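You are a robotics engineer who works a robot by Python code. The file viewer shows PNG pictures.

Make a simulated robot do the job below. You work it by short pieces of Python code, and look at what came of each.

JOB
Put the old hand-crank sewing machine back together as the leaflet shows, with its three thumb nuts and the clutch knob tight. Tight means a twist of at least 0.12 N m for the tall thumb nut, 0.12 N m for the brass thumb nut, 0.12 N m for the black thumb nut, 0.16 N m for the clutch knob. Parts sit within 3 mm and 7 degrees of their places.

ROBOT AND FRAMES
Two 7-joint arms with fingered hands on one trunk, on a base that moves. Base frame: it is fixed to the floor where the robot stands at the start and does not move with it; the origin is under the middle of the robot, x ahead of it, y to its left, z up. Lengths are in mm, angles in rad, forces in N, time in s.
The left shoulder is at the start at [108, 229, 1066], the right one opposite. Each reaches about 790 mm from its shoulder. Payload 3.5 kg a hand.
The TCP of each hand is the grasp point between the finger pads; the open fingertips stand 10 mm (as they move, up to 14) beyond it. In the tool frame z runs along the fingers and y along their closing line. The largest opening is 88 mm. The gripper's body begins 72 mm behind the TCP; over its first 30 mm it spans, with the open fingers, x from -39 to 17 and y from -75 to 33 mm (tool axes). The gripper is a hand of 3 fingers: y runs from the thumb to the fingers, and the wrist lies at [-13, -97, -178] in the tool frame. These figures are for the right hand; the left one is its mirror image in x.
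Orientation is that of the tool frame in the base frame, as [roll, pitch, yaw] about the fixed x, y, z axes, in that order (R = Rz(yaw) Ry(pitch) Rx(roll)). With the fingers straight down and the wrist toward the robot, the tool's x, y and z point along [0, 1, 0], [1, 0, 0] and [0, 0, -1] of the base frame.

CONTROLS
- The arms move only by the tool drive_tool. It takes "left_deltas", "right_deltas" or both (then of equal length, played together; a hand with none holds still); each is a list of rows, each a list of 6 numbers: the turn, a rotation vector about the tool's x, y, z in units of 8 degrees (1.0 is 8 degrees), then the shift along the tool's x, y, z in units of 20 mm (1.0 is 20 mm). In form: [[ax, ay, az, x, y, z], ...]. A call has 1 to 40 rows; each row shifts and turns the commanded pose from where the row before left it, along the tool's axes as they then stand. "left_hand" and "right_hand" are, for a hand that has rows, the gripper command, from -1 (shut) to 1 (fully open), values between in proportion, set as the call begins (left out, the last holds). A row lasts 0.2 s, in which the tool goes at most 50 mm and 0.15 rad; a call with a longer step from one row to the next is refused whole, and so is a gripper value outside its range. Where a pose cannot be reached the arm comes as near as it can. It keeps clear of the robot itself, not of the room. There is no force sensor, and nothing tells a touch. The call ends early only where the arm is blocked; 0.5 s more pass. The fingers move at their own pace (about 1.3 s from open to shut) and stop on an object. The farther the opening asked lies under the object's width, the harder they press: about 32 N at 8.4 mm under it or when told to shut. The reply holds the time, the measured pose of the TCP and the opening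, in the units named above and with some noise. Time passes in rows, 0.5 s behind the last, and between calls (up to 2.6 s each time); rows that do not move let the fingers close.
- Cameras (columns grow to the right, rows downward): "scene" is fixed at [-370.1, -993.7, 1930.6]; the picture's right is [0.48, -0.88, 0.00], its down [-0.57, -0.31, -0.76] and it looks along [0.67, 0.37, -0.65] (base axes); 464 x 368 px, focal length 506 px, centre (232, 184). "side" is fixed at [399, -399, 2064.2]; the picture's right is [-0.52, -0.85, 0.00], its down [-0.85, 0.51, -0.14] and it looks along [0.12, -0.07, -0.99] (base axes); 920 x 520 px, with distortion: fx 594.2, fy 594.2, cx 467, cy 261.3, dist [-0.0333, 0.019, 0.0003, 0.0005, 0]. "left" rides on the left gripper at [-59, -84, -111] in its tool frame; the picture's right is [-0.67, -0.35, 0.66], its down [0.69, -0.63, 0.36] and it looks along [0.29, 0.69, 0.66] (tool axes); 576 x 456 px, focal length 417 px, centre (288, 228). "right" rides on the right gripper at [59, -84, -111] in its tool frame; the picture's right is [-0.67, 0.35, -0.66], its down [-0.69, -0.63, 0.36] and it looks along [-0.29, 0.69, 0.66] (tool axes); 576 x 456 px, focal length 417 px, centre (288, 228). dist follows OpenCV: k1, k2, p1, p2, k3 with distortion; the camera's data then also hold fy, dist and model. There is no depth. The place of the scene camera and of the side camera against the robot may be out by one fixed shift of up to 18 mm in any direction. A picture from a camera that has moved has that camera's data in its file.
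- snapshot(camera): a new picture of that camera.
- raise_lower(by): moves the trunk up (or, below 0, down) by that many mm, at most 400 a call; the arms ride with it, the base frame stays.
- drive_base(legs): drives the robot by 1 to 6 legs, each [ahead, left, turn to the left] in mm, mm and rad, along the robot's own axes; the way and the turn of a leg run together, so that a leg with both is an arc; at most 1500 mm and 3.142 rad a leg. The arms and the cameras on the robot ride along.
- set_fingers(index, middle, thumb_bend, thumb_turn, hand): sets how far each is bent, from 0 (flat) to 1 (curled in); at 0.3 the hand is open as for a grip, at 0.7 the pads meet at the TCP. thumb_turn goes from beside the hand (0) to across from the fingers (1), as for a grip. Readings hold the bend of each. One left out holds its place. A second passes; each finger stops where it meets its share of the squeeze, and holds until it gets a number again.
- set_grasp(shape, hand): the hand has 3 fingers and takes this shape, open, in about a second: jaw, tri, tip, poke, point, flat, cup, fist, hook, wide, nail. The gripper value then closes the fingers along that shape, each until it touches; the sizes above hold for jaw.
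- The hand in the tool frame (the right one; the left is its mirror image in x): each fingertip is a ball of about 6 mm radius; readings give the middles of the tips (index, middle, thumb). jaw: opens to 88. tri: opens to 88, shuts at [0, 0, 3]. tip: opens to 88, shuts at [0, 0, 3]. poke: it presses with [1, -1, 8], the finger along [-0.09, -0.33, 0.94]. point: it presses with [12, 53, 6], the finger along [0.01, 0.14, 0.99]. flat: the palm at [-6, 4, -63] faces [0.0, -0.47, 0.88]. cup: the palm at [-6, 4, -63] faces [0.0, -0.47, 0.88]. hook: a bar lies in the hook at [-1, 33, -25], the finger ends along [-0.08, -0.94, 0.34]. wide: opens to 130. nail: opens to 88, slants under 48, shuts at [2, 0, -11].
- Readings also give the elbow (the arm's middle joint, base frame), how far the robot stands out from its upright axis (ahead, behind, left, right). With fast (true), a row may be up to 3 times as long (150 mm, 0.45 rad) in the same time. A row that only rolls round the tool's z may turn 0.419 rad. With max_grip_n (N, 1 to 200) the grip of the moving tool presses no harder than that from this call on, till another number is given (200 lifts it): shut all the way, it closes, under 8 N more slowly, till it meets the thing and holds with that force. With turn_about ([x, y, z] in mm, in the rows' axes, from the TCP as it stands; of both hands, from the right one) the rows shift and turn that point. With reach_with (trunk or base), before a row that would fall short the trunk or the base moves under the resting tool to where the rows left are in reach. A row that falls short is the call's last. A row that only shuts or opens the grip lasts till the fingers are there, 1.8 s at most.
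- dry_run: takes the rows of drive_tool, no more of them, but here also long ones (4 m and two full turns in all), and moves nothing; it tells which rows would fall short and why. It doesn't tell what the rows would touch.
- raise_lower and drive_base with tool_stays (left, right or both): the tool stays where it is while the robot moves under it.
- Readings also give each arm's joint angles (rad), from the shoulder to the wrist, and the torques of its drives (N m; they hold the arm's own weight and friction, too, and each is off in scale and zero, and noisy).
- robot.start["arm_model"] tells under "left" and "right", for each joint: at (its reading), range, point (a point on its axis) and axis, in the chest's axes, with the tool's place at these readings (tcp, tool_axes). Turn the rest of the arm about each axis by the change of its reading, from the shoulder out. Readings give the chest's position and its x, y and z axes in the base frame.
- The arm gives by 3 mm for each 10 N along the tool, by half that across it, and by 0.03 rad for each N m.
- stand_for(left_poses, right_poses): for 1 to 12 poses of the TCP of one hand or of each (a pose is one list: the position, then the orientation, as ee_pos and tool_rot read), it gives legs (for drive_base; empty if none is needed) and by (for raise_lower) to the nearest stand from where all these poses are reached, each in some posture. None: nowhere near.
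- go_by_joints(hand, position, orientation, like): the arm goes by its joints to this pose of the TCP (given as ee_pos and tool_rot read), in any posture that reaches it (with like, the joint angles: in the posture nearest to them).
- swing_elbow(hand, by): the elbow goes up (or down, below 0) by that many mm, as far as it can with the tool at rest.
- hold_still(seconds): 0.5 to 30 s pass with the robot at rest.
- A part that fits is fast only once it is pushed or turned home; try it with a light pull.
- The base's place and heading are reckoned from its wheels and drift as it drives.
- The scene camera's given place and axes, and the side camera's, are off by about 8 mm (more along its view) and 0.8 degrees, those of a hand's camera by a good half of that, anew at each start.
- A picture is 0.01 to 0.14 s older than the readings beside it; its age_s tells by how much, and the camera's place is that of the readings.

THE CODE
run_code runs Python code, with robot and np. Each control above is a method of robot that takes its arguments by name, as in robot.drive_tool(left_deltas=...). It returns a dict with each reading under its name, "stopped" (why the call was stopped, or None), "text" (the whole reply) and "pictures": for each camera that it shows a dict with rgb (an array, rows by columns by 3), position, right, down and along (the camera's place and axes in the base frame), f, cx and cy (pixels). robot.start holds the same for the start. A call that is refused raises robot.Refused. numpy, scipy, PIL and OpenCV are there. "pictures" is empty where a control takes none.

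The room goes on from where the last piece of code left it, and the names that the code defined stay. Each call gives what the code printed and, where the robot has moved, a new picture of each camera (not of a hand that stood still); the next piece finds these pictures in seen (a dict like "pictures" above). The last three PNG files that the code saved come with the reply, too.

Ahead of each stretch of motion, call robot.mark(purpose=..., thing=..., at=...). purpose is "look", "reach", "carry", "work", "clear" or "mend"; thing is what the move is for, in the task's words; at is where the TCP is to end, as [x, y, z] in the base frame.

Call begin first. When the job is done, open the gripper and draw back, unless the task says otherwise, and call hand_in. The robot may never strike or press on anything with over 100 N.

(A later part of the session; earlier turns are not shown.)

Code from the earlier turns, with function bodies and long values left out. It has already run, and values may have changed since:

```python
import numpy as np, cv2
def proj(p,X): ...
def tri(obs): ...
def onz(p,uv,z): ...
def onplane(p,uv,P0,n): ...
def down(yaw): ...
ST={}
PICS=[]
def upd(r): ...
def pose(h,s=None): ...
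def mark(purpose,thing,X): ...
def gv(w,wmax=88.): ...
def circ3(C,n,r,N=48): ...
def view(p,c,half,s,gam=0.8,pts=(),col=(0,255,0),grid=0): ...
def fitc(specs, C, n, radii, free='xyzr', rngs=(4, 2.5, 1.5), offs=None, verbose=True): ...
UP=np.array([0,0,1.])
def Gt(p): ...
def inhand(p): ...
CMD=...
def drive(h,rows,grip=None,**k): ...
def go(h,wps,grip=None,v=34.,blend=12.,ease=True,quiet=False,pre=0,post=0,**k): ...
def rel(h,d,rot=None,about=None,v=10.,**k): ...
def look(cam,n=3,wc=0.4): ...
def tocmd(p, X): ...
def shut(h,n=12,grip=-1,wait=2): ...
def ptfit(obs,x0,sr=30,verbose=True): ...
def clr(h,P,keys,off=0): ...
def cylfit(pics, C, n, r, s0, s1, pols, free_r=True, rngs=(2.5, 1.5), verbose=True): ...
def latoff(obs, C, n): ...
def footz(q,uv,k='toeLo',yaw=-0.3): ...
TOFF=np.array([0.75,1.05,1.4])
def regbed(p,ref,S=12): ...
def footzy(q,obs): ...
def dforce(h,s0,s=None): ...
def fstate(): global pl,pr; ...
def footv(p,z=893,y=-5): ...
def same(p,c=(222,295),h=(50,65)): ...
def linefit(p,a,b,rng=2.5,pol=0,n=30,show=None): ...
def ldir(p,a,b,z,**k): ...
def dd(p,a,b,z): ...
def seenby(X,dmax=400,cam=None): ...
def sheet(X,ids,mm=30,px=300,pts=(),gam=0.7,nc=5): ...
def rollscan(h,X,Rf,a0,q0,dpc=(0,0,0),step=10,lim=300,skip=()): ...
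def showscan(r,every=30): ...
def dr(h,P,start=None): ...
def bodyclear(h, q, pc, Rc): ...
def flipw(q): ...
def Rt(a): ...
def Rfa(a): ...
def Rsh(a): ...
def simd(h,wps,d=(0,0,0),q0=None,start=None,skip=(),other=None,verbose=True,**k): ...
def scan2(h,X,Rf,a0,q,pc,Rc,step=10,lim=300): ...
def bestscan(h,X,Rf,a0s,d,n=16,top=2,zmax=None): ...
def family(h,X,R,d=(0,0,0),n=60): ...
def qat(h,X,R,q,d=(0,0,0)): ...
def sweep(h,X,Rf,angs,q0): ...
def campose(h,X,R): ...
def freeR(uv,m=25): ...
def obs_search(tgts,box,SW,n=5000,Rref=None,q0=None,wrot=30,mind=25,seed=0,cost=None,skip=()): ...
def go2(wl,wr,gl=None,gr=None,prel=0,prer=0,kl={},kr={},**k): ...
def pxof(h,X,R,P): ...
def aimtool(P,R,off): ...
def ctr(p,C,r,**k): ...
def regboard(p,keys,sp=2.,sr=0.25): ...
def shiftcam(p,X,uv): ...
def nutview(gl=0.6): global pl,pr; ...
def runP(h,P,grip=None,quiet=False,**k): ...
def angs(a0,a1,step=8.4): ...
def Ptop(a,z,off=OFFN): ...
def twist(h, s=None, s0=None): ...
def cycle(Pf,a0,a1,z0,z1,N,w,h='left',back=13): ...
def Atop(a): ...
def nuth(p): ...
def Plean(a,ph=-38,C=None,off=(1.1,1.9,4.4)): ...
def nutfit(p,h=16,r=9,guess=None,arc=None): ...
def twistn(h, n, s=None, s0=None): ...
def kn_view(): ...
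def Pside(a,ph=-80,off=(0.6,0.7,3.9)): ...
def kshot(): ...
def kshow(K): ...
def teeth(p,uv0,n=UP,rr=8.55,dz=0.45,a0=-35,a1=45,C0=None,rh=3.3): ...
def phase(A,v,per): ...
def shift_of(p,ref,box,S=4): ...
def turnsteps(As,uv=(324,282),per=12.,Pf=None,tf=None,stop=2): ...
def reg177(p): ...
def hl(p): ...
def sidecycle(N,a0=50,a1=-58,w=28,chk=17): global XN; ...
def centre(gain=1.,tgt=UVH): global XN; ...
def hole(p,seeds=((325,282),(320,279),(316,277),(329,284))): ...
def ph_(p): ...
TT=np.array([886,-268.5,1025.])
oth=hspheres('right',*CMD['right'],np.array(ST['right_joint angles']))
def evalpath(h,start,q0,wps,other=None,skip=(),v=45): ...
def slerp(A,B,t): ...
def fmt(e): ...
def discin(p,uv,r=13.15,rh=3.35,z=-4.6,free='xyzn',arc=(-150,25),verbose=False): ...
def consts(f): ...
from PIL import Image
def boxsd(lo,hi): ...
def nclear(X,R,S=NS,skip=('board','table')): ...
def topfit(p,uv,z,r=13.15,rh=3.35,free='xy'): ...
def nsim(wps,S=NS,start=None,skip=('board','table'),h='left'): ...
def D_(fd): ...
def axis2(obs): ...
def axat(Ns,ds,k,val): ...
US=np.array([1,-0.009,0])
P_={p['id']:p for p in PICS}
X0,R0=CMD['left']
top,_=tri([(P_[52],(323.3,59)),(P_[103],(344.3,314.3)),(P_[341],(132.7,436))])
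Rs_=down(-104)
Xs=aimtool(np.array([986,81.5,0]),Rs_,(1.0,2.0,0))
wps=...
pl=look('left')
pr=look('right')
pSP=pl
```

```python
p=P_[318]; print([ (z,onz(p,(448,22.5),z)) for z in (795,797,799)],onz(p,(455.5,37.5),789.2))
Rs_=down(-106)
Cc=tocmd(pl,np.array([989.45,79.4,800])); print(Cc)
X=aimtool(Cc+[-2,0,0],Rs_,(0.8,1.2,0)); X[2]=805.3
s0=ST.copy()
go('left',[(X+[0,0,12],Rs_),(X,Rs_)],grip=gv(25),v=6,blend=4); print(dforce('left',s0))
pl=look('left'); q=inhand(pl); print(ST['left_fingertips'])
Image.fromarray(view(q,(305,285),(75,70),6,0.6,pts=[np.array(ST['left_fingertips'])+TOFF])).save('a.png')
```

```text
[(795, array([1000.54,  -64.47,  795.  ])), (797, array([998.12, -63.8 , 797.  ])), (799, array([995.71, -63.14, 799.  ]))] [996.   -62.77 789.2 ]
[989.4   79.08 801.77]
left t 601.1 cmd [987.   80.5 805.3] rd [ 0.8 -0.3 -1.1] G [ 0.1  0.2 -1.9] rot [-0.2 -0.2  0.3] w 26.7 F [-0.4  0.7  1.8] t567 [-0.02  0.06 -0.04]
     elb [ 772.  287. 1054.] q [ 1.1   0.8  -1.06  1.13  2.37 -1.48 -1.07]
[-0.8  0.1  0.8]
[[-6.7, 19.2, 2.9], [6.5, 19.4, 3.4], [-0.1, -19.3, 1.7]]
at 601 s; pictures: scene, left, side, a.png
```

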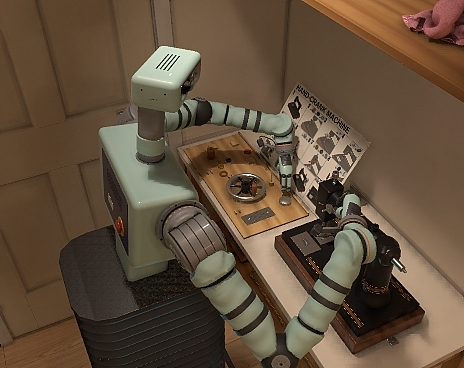

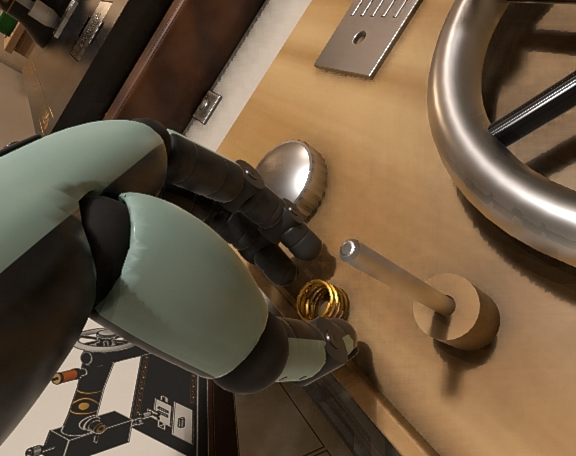

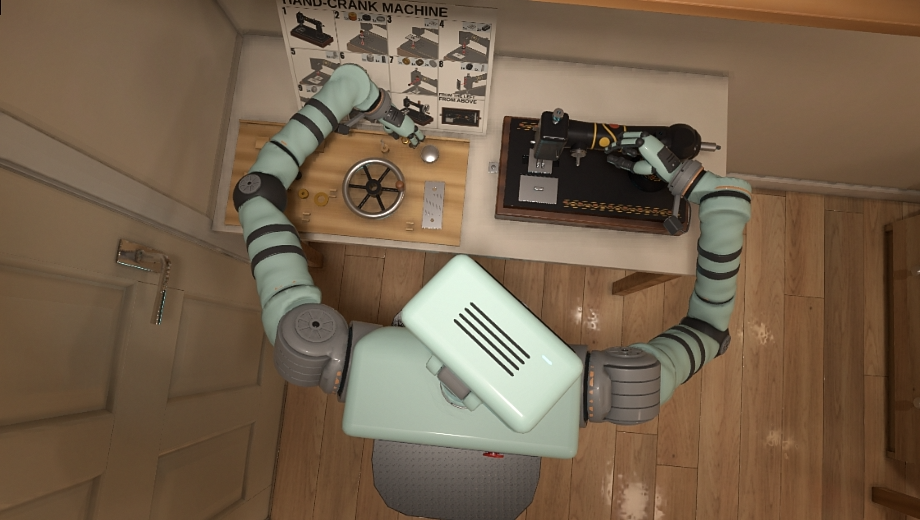

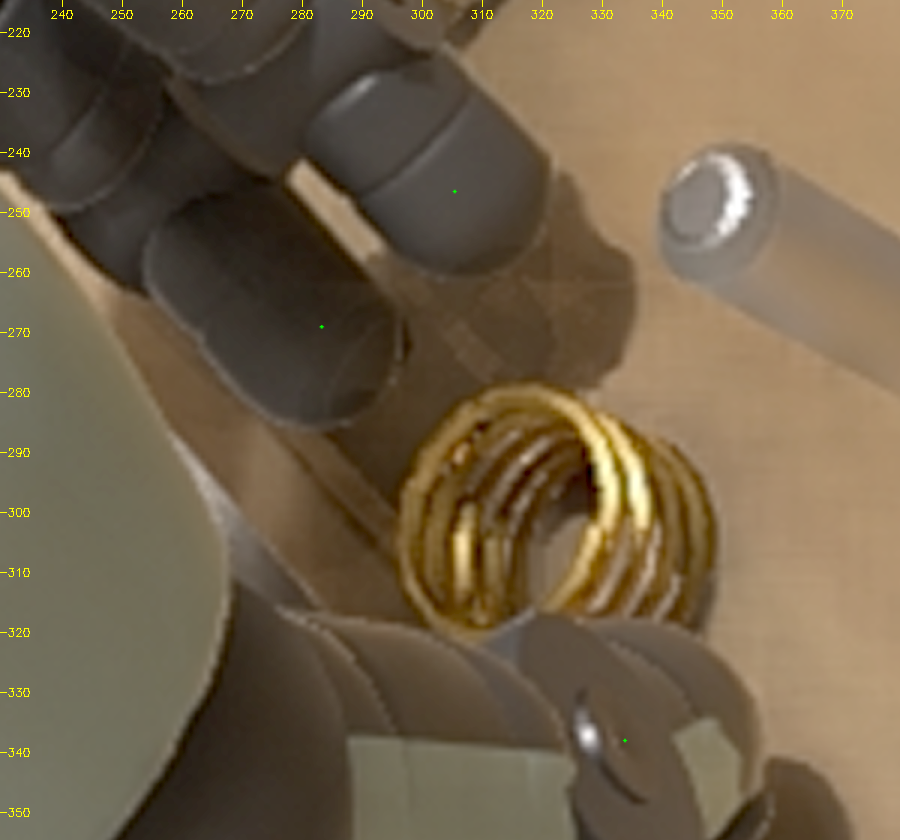

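```python
for z in (2,3.5,5,6.5):
    f=fitc([(q,0,{})],onplane(q,(314.7,300),np.array([0,0,z]),UP),UP,[7.9],free='xyr',rngs=(1.5,1.0))
print(tri([(pSP,(336.7,310.3)),(pl,(314.7,300))]),Gt(pl)[0])
print('pin',tri([(pSP,(378,281.3)),(pl,(346,249.3))]))
```

```text
C [-0.25 -3.08  2.  ] n  r [8.11] o  N [42] med 0.26
C [ 1.13 -1.58  3.5 ] n  r [7.85] o  N [58] med 0.29
C [ 1.52 -0.22  5.  ] n  r [7.57] o  N [53] med 0.2
C [2.22 0.93 6.5 ] n  r [7.65] o  N [56] med 0.21
(array([992.31,  69.99, 786.65]), array([0.26, 0.26])) [987.23  80.42 804.4 ]
pin (array([964.61, 116.77, 843.16]), array([0.26, 0.26]))
at 601 s; pictures: none, as the robot has not moved
```

```python
rel('left',(-0.5,2.0,-2.7),v=2.5); print(dforce('left',s0))
pl=look('left'); a1=view(pl,(305,285),(75,70),6,0.6)
shut('left',5); print(dforce('left',s0))
pl=look('left'); q=inhand(pl)
Image.fromarray(np.hstack([a1,view(q,(305,285),(75,70),6,0.6,pts=[np.array(ST['left_fingertips'])+TOFF])])).save('a.png')
```

```text
left t 602.0 cmd [986.5  82.5 802.6] rd [ 1.9 -0.9 -0.1] G [ 0.5 -1.2 -0.1] rot [-0.1 -0.1  0.4] w 23.9 F [-0.7  0.6  1.8] t567 [-0.05  0.05 -0.07]
[-1.  -0.   0.8]
width 9.4 [[-6.3, 8.2, 3.9], [7.3, 12.8, 2.4], [-0.5, -13.9, 2.5]] t 603.1
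[ 0.  -0.1  0.1]
at 603 s; pictures: scene, left, side, a.png
```

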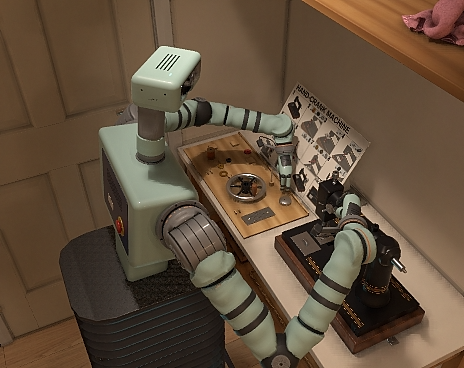

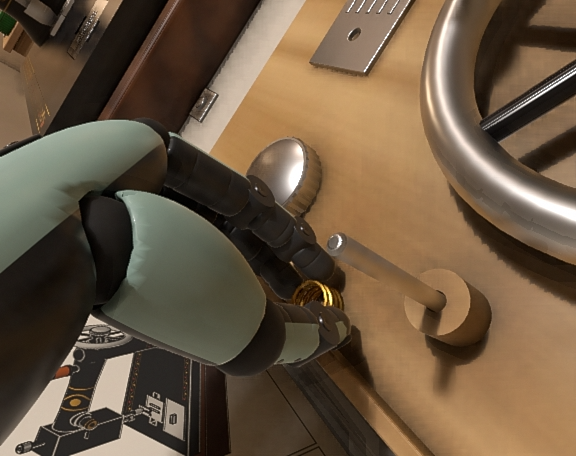

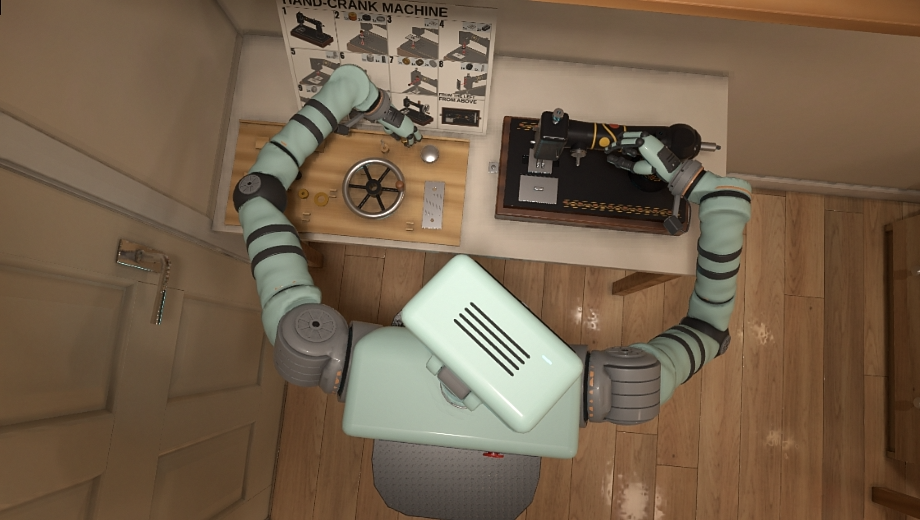

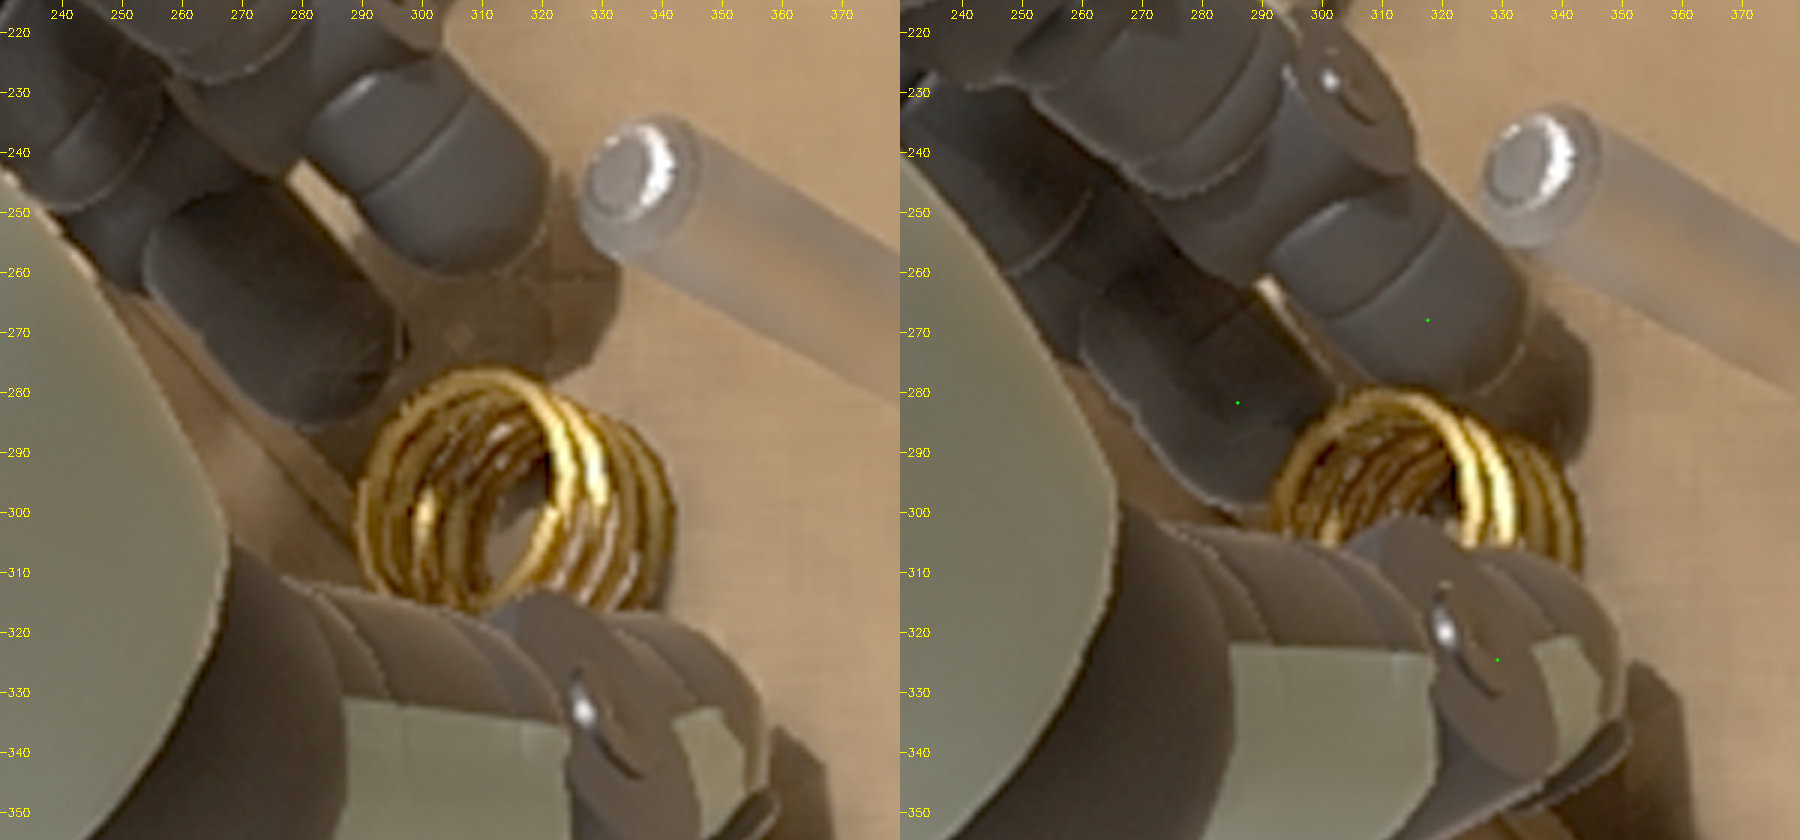

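```python
mark('carry','tension spring',(870,-267,1024))
X0,R0=CMD['left']
go('left',[(X0+[-0.7,0,10],R0),(X0+[-1,-2,30],R0)],v=10,blend=4)
pl=look('left'); q=inhand(pl); print(ST['left_fingertips'])
Image.fromarray(view(q,(310,290),(60,55),8,0.6,pts=[np.array(ST['left_fingertips'])+TOFF])).save('a.png')
```

```text
left t 604.7 cmd [985.5  80.5 832.6] rd [ 1.1 -1.2 -1.1] G [ 1.6 -0.4 -1.1] rot [-0.1 -0.1 -0.1] w 6.7 F [0.5 0.4 0.9] t567 [ 0.09 -0.07 -0.04]
     elb [ 771.  297. 1071.] q [ 1.15  0.86 -1.09  1.2   2.42 -1.49 -1.02]
[[-6.9, 6.1, 3.1], [7.6, 11.8, 4.3], [0.4, -12.5, 2.8]]
at 605 s; pictures: scene, left, side, a.png
```

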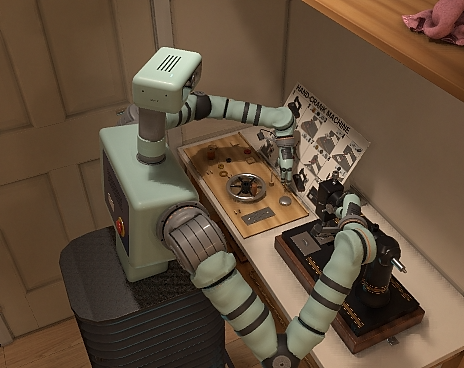

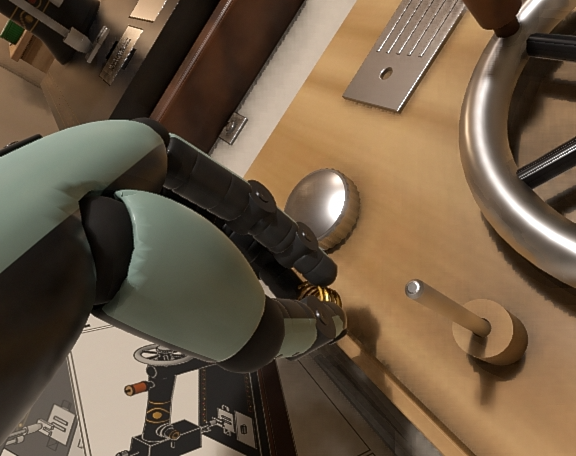

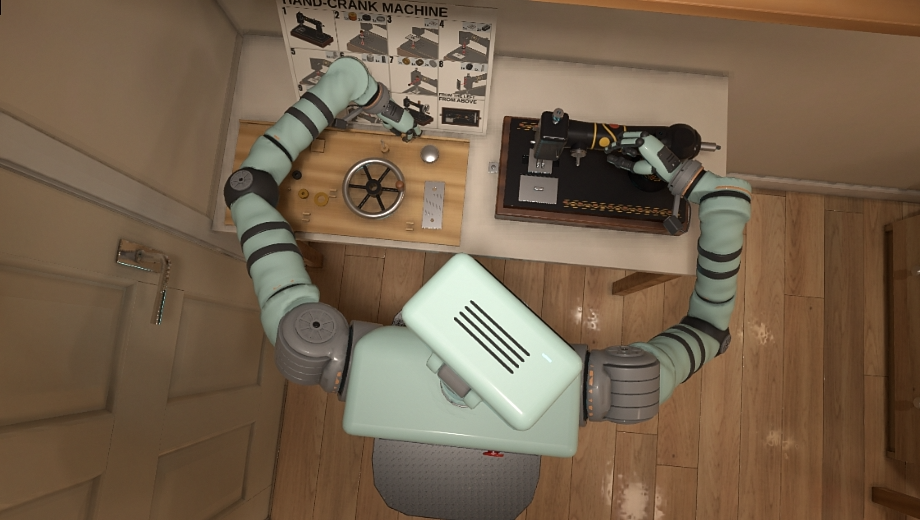

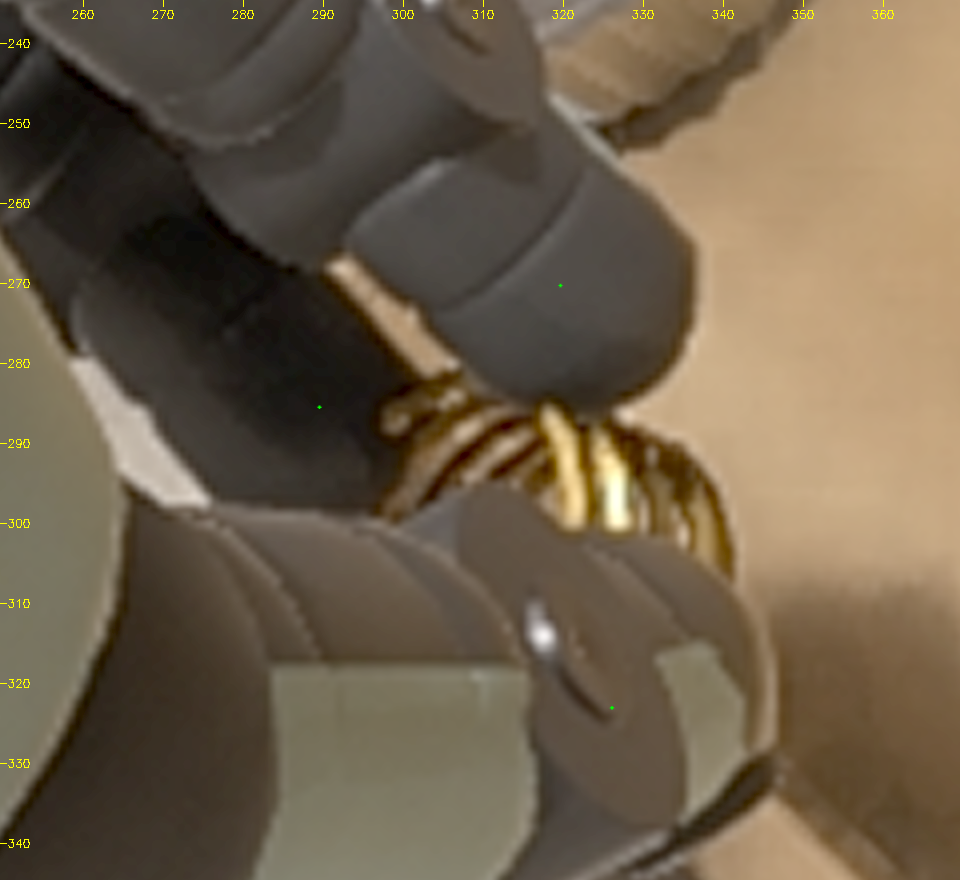

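```python
Lp=[p for p in PICS if p['cam']=='left'][-4:]
print([(p['id'],p['st']['clock']) for p in Lp])
q1=inhand(Lp[1])
def coil(C,n=UP,r=7.3,zs=(0,2.5,5,7.5,10)): return [circ3(np.array(C)+np.array(n)*z,np.array(n,float),r,N=60) for z in zs]
for z in (1.5,2.5,4,5.5):
    f=fitc([(q1,0,{})],onplane(q1,(307.7,297),np.array([0,0,z]),UP),UP,[7.9],free='xyr',rngs=(1.2,0.8))
for z in (1,2.5,4,5.5): print(z,onplane(q,(306.7,303),np.array([0,0,z]),UP))
tp=np.array(ST['left_fingertips'])+TOFF; print(tp)
C=onplane(q,(306.7,303),np.array([0,0,2.5]),UP)
ims=[view(inhand(p),(315,295),(42,40),7,0.6) for p in Lp[1:]]
ims.append(view(q,(315,295),(42,40),7,0.6,pts=[circ3(C,UP,7.9),circ3(C+[0,0,10],UP,7.9)]))
Image.fromarray(np.vstack([np.hstack(ims[:2]),np.hstack(ims[2:])])).save('a.png')
```

```text
[(355, 601.1), (356, 602.0), (357, 603.1), (358, 604.7)]
C [ 1.75 -0.19  1.5 ] n  r [7.63] o  N [45] med 0.16
C [2.25 0.58 2.5 ] n  r [7.69] o  N [44] med 0.16
C [3.01 1.88 4.  ] n  r [7.71] o  N [52] med 0.16
C [3.78 3.1  5.5 ] n  r [7.79] o  N [58] med 0.16
1 [ 2.68 -2.33  1.  ]
2.5 [ 3.45 -1.21  2.5 ]
4 [ 4.21 -0.09  4.  ]
5.5 [4.97 1.03 5.5 ]
[[ -6.15   7.15   4.5 ]
 [  8.35  12.85   5.7 ]
 [  1.15 -11.45   4.2 ]]
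at 605 s; pictures: a.png
```

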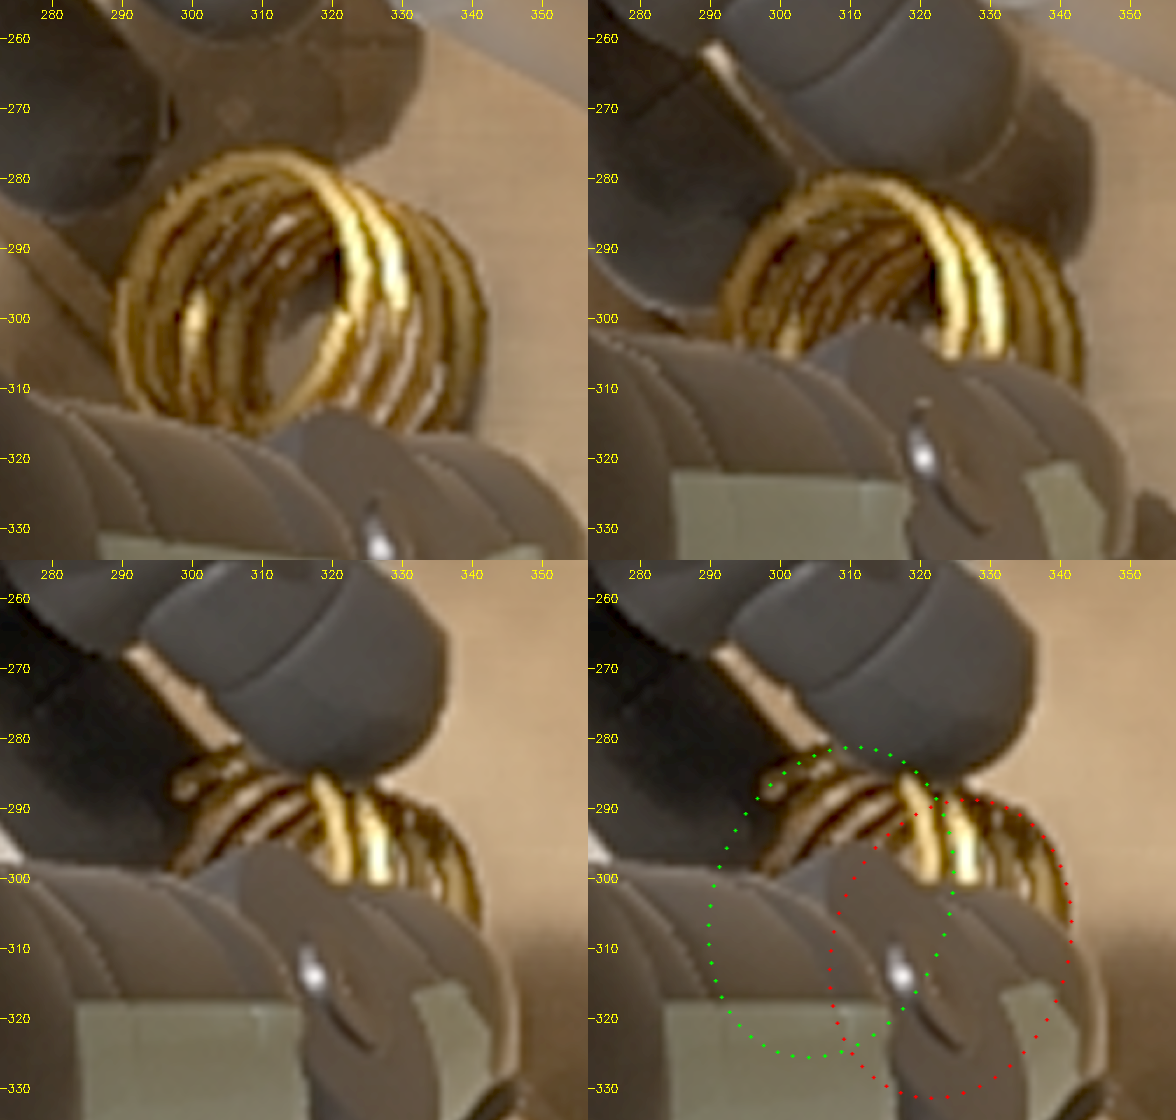

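```python
pa=pl
upd(robot.hold_still(seconds=2.0))
pl=look('left'); print(ST['left_fingertips'],ST['left_width'])
a=view(pa,(315,290),(36,36),8,0.6); b=view(pl,(315,290),(36,36),8,0.6)
Image.fromarray(np.hstack([a,b,np.clip(128+2*(a.astype(int)-b),0,255).astype(np.uint8)])).save('a.png')
```

```text
[[-7.1, 5.4, 4.2], [8.2, 11.6, 2.5], [0.4, -12.5, 2.8]] 6.3
at 607 s; pictures: scene, side, a.png
```

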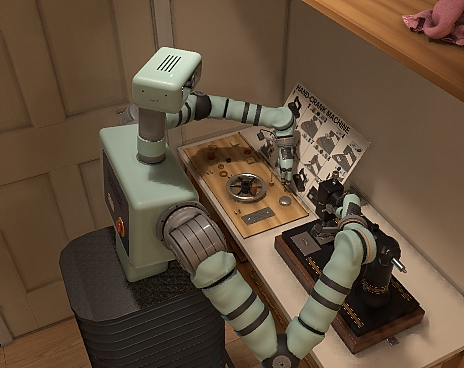

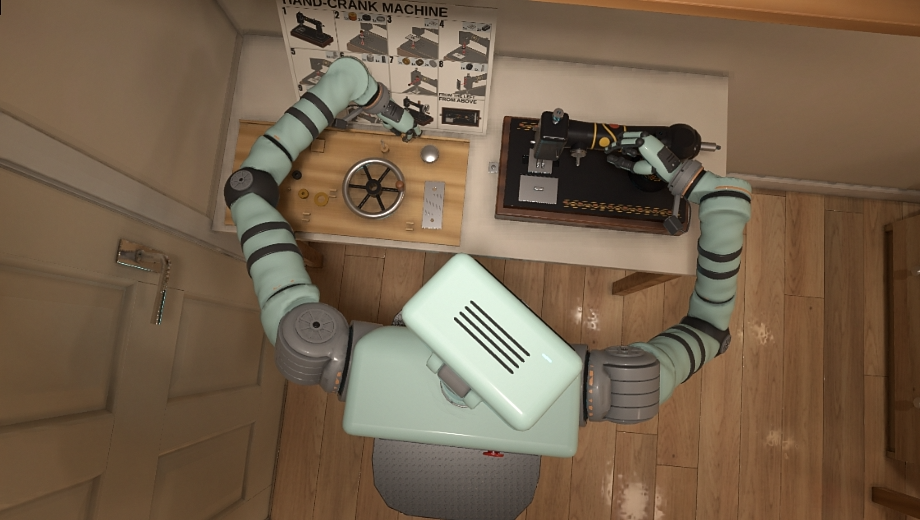

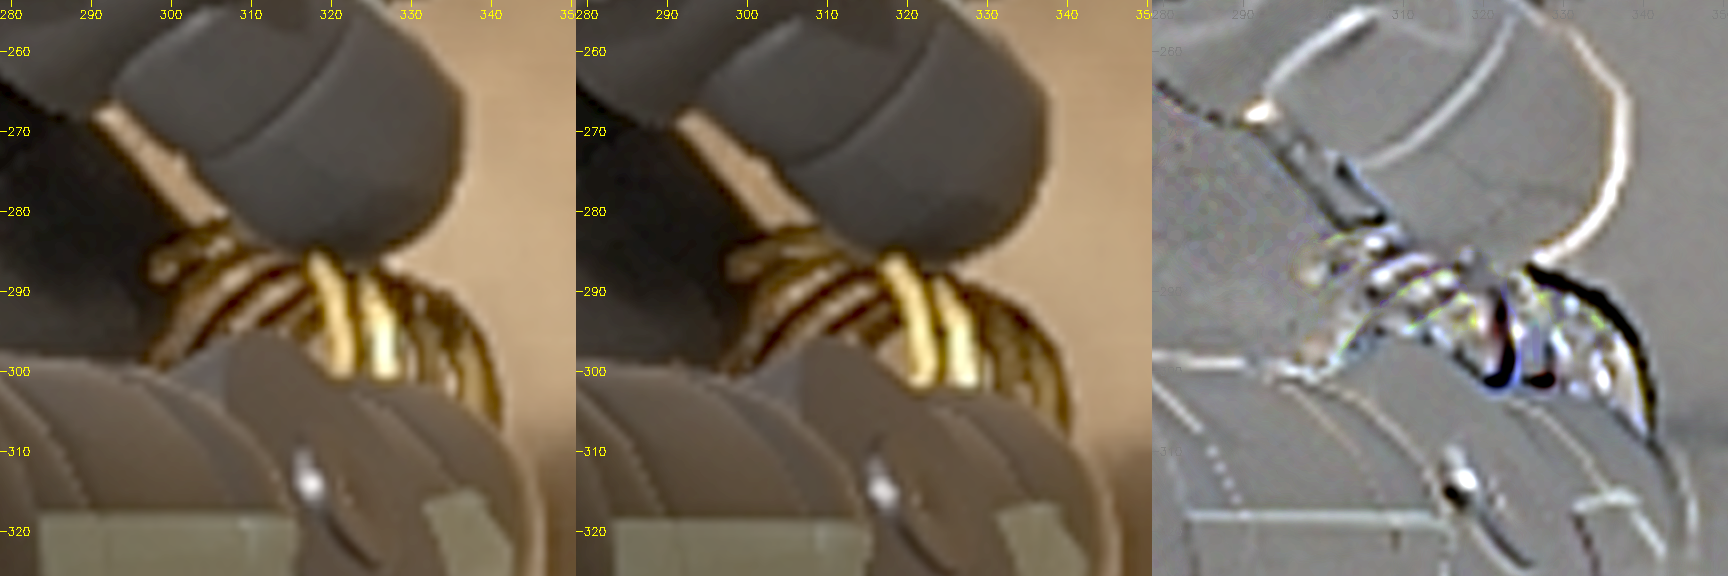

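```python
mark('mend','tension spring',(976,75,803))
X=aimtool(np.array([980,74,0]),Rs_,(4.3,-0.5,0)); X[2]=802.8
s0=ST.copy()
go('left',[(X+[0,0,10],Rs_),(X,Rs_)],v=10,blend=4); print(dforce('left',s0))
drive('left',[[0]*6],grip=gv(25)); 
pl=look('left'); q=inhand(pl); print(ST['left_fingertips'])
Image.fromarray(view(q,(310,290),(60,55),8,0.6,pts=[np.array(ST['left_fingertips'])+TOFF])).save('a.png')
```

```text
left t 608.4 cmd [975.7  74.7 802.8] rd [ 0.9 -1.3 -0.2] G [ 0.5 -1.  -0.4] rot [-0.1 -0.1 -0.2] w 6.3 F [0.4 0.3 0.6] t567 [ 0.1  -0.08 -0.04]
     elb [ 766.  291. 1054.] q [ 1.1   0.83 -1.08  1.21  2.36 -1.43 -1.05]
[0.3 0.2 0.5]
[[-7.0, 18.9, 4.1], [7.5, 18.1, 3.2], [1.6, -18.9, 2.6]]
at 610 s; pictures: scene, left, side, a.png
```

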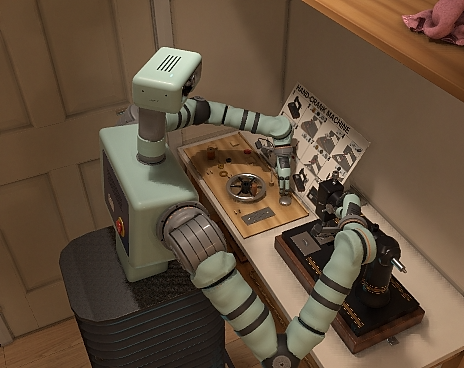

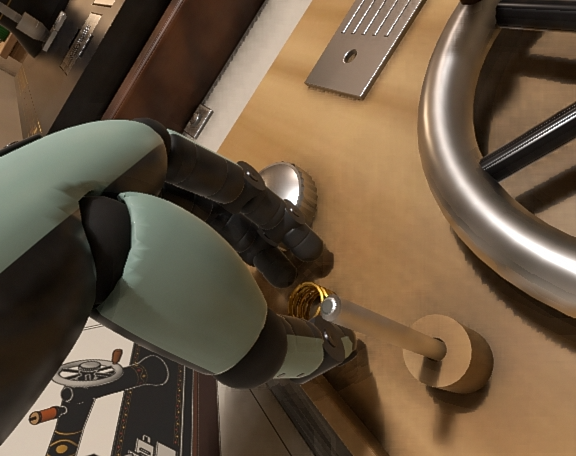

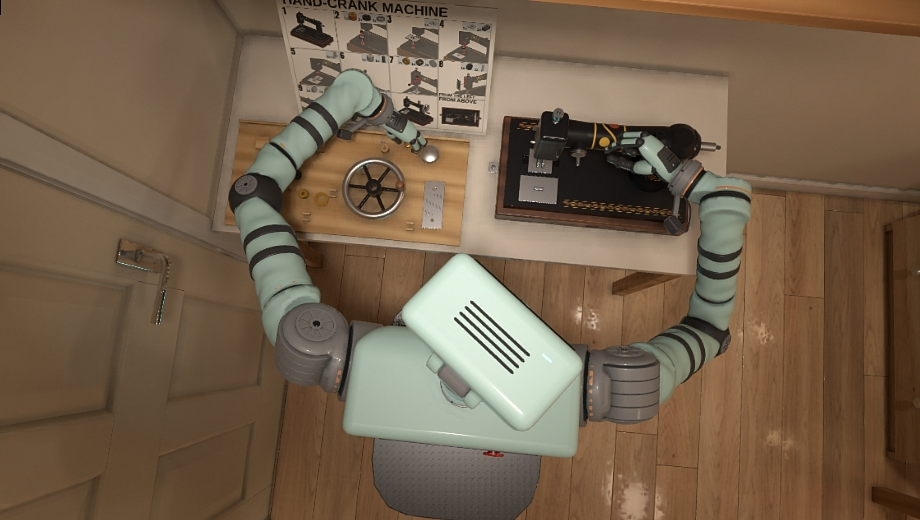

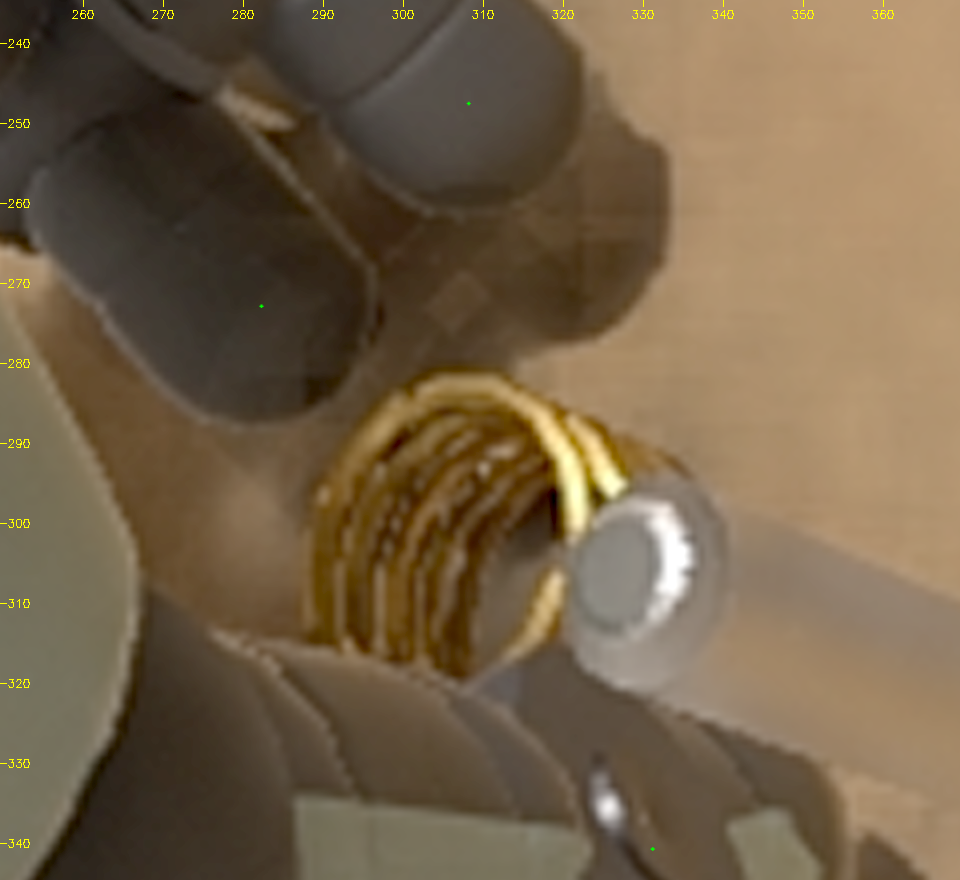

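```python
C=onplane(q,(305.3,302.3),np.array([0,0,4.0]),UP); print(C)
d=C-np.array([0.9,1.2,1.0])
drive('left',[[0,0,0,*(d/40)]]*2); print(dforce('left',s0))
pl=look('left'); a1=view(pl,(310,290),(60,55),7,0.6)
shut('left',5,wait=3); print(dforce('left',s0))
pl=look('left'); q=inhand(pl)
Image.fromarray(np.hstack([a1,view(q,(310,290),(60,55),7,0.6,pts=[np.array(ST['left_fingertips'])+TOFF])])).save('a.png')
```

```text
[4.58 0.56 4.  ]
[0.1 0.2 0.5]
width 6.0 [[-6.7, 7.5, 3.2], [7.4, 11.3, 4.7], [-1.2, -8.7, 1.8]] t 611.6
[0.3 0.2 0.5]
at 612 s; pictures: scene, left, side, a.png
```

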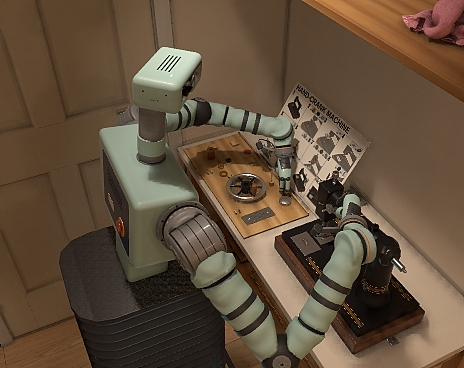

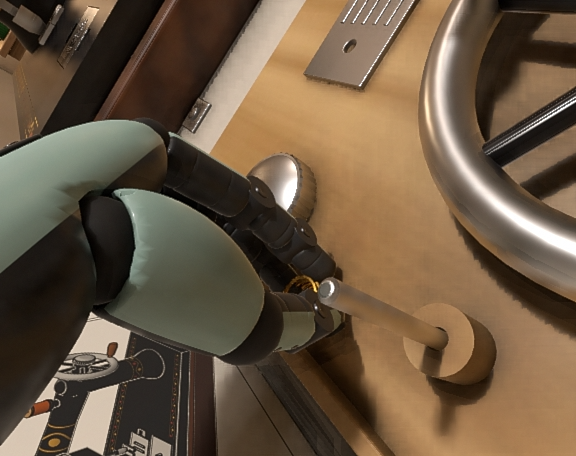

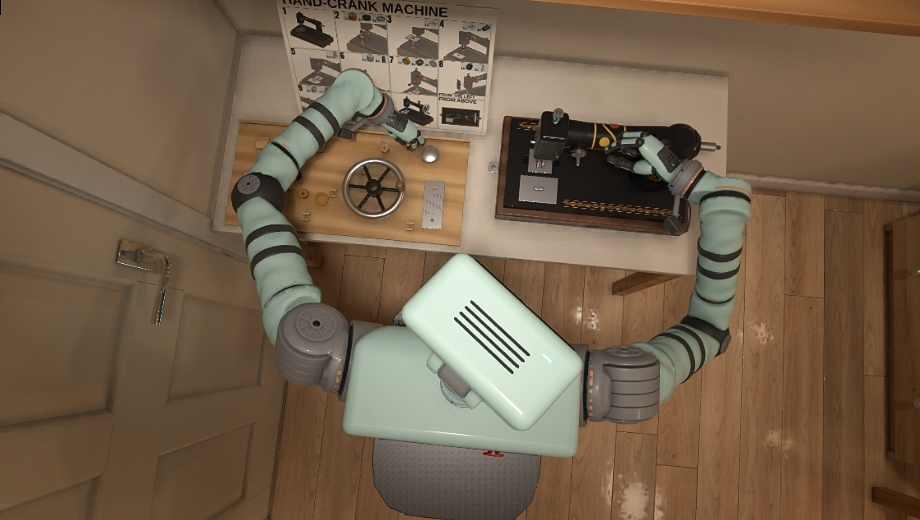

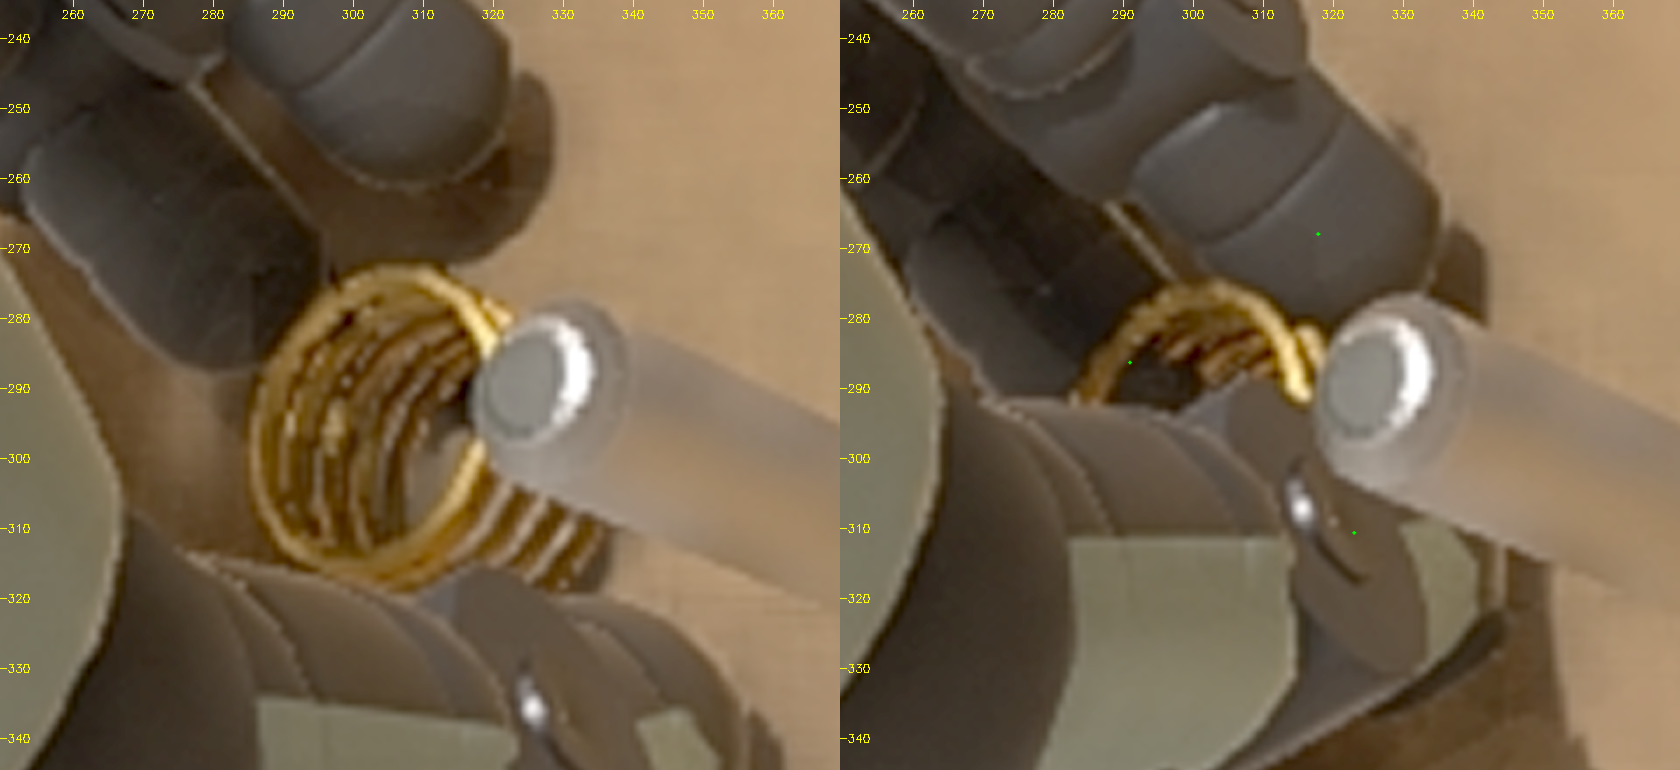

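```python
drive('left',[[0]*6],grip=gv(22))
def ringpx(p,uv,z=1.0,r=7.7):
    q=inhand(p); f=fitc([(q,0,{})],onplane(q,uv,np.array([0,0,z]),UP),UP,[r],free='xy',rngs=(3,1.5,0.8),verbose=False)
    return f['C'],proj(q,f['C']).ravel(),f
pl=look('left'); C,uv,f=ringpx(pl,(301,297)); print(C,uv)
tgt=onplane(inhand(pl),(307.4,289),np.array([0,0,1.0]),UP); print(tgt)
Image.fromarray(view(inhand(pl),(310,290),(60,55),7,0.6,pts=[f['rings'][0],[tgt]])).save('a.png')
```

```text
[4.37 1.91 1.  ] [298.97 296.95]
[-0.03  1.92  1.  ]
at 613 s; pictures: scene, left, side, a.png
```

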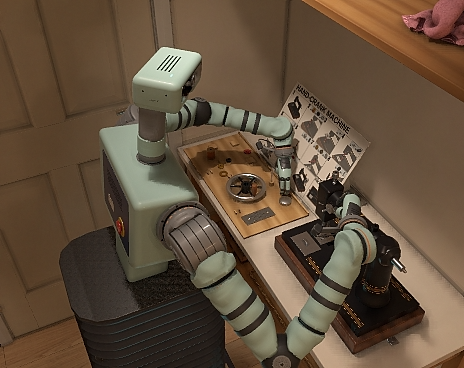

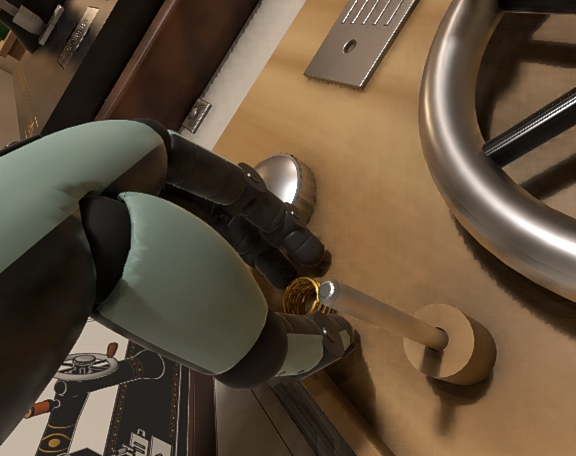

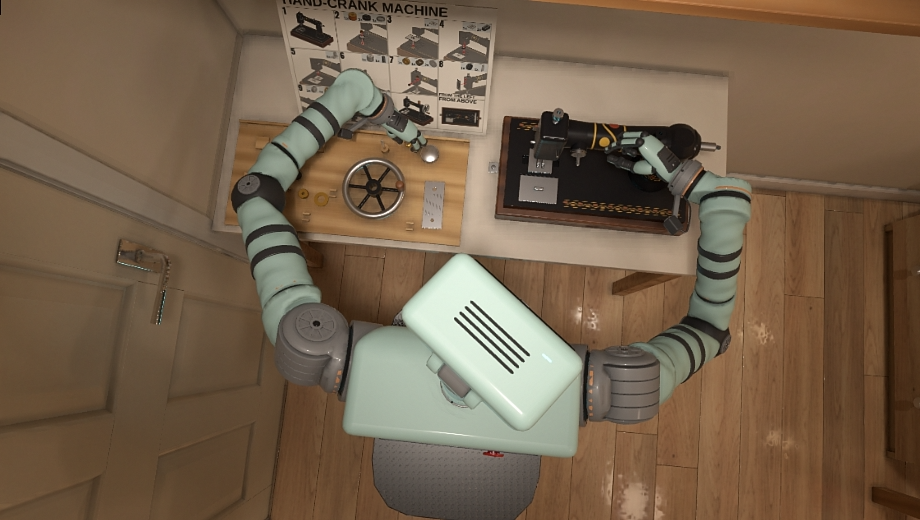

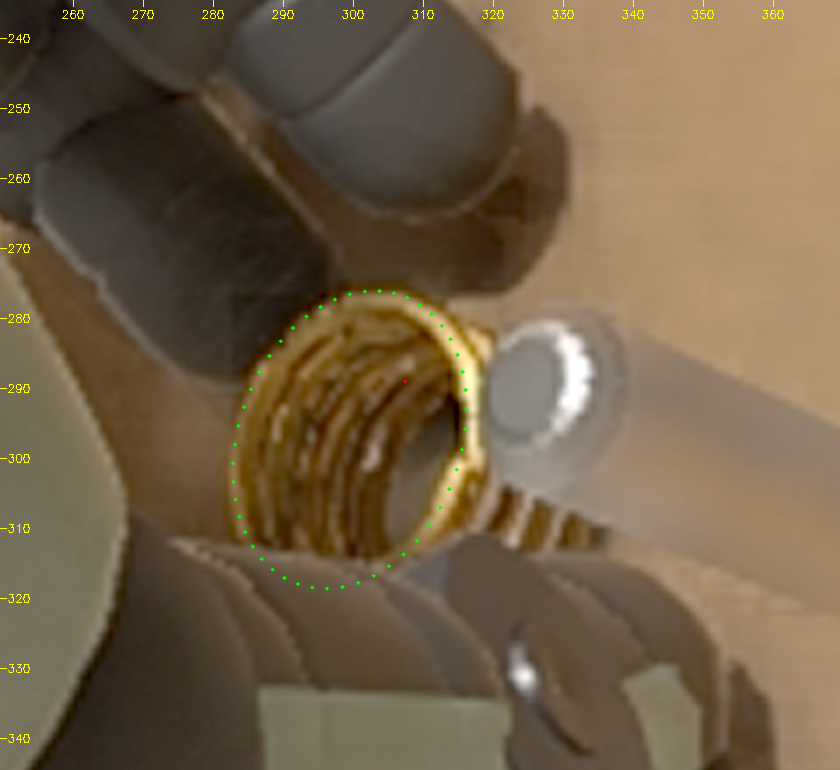

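```python
drive('left',[[0,0,0,3.9/40,0,0]]*2)
pl=look('left'); C,uv,f=ringpx(pl,(307,290),r=7.9); print(C,uv)
a1=view(inhand(pl),(310,290),(60,55),7,0.6,pts=[f['rings'][0],[tgt]])
if abs(C[0]-0.2)<0.9:
    shut('left',4,wait=3)
    pl=look('left')
Image.fromarray(np.hstack([a1,view(inhand(pl),(310,290),(60,55),7,0.6,pts=[np.array(ST['left_fingertips'])+TOFF])])).save('a.png')
```

```text
[-0.18  0.92  1.  ] [308.77 290.82]
width 11.1 [[-8.1, 12.0, 2.8], [8.5, 8.5, 3.3], [0.0, -10.4, 2.1]] t 614.8
at 615 s; pictures: scene, left, side, a.png
```

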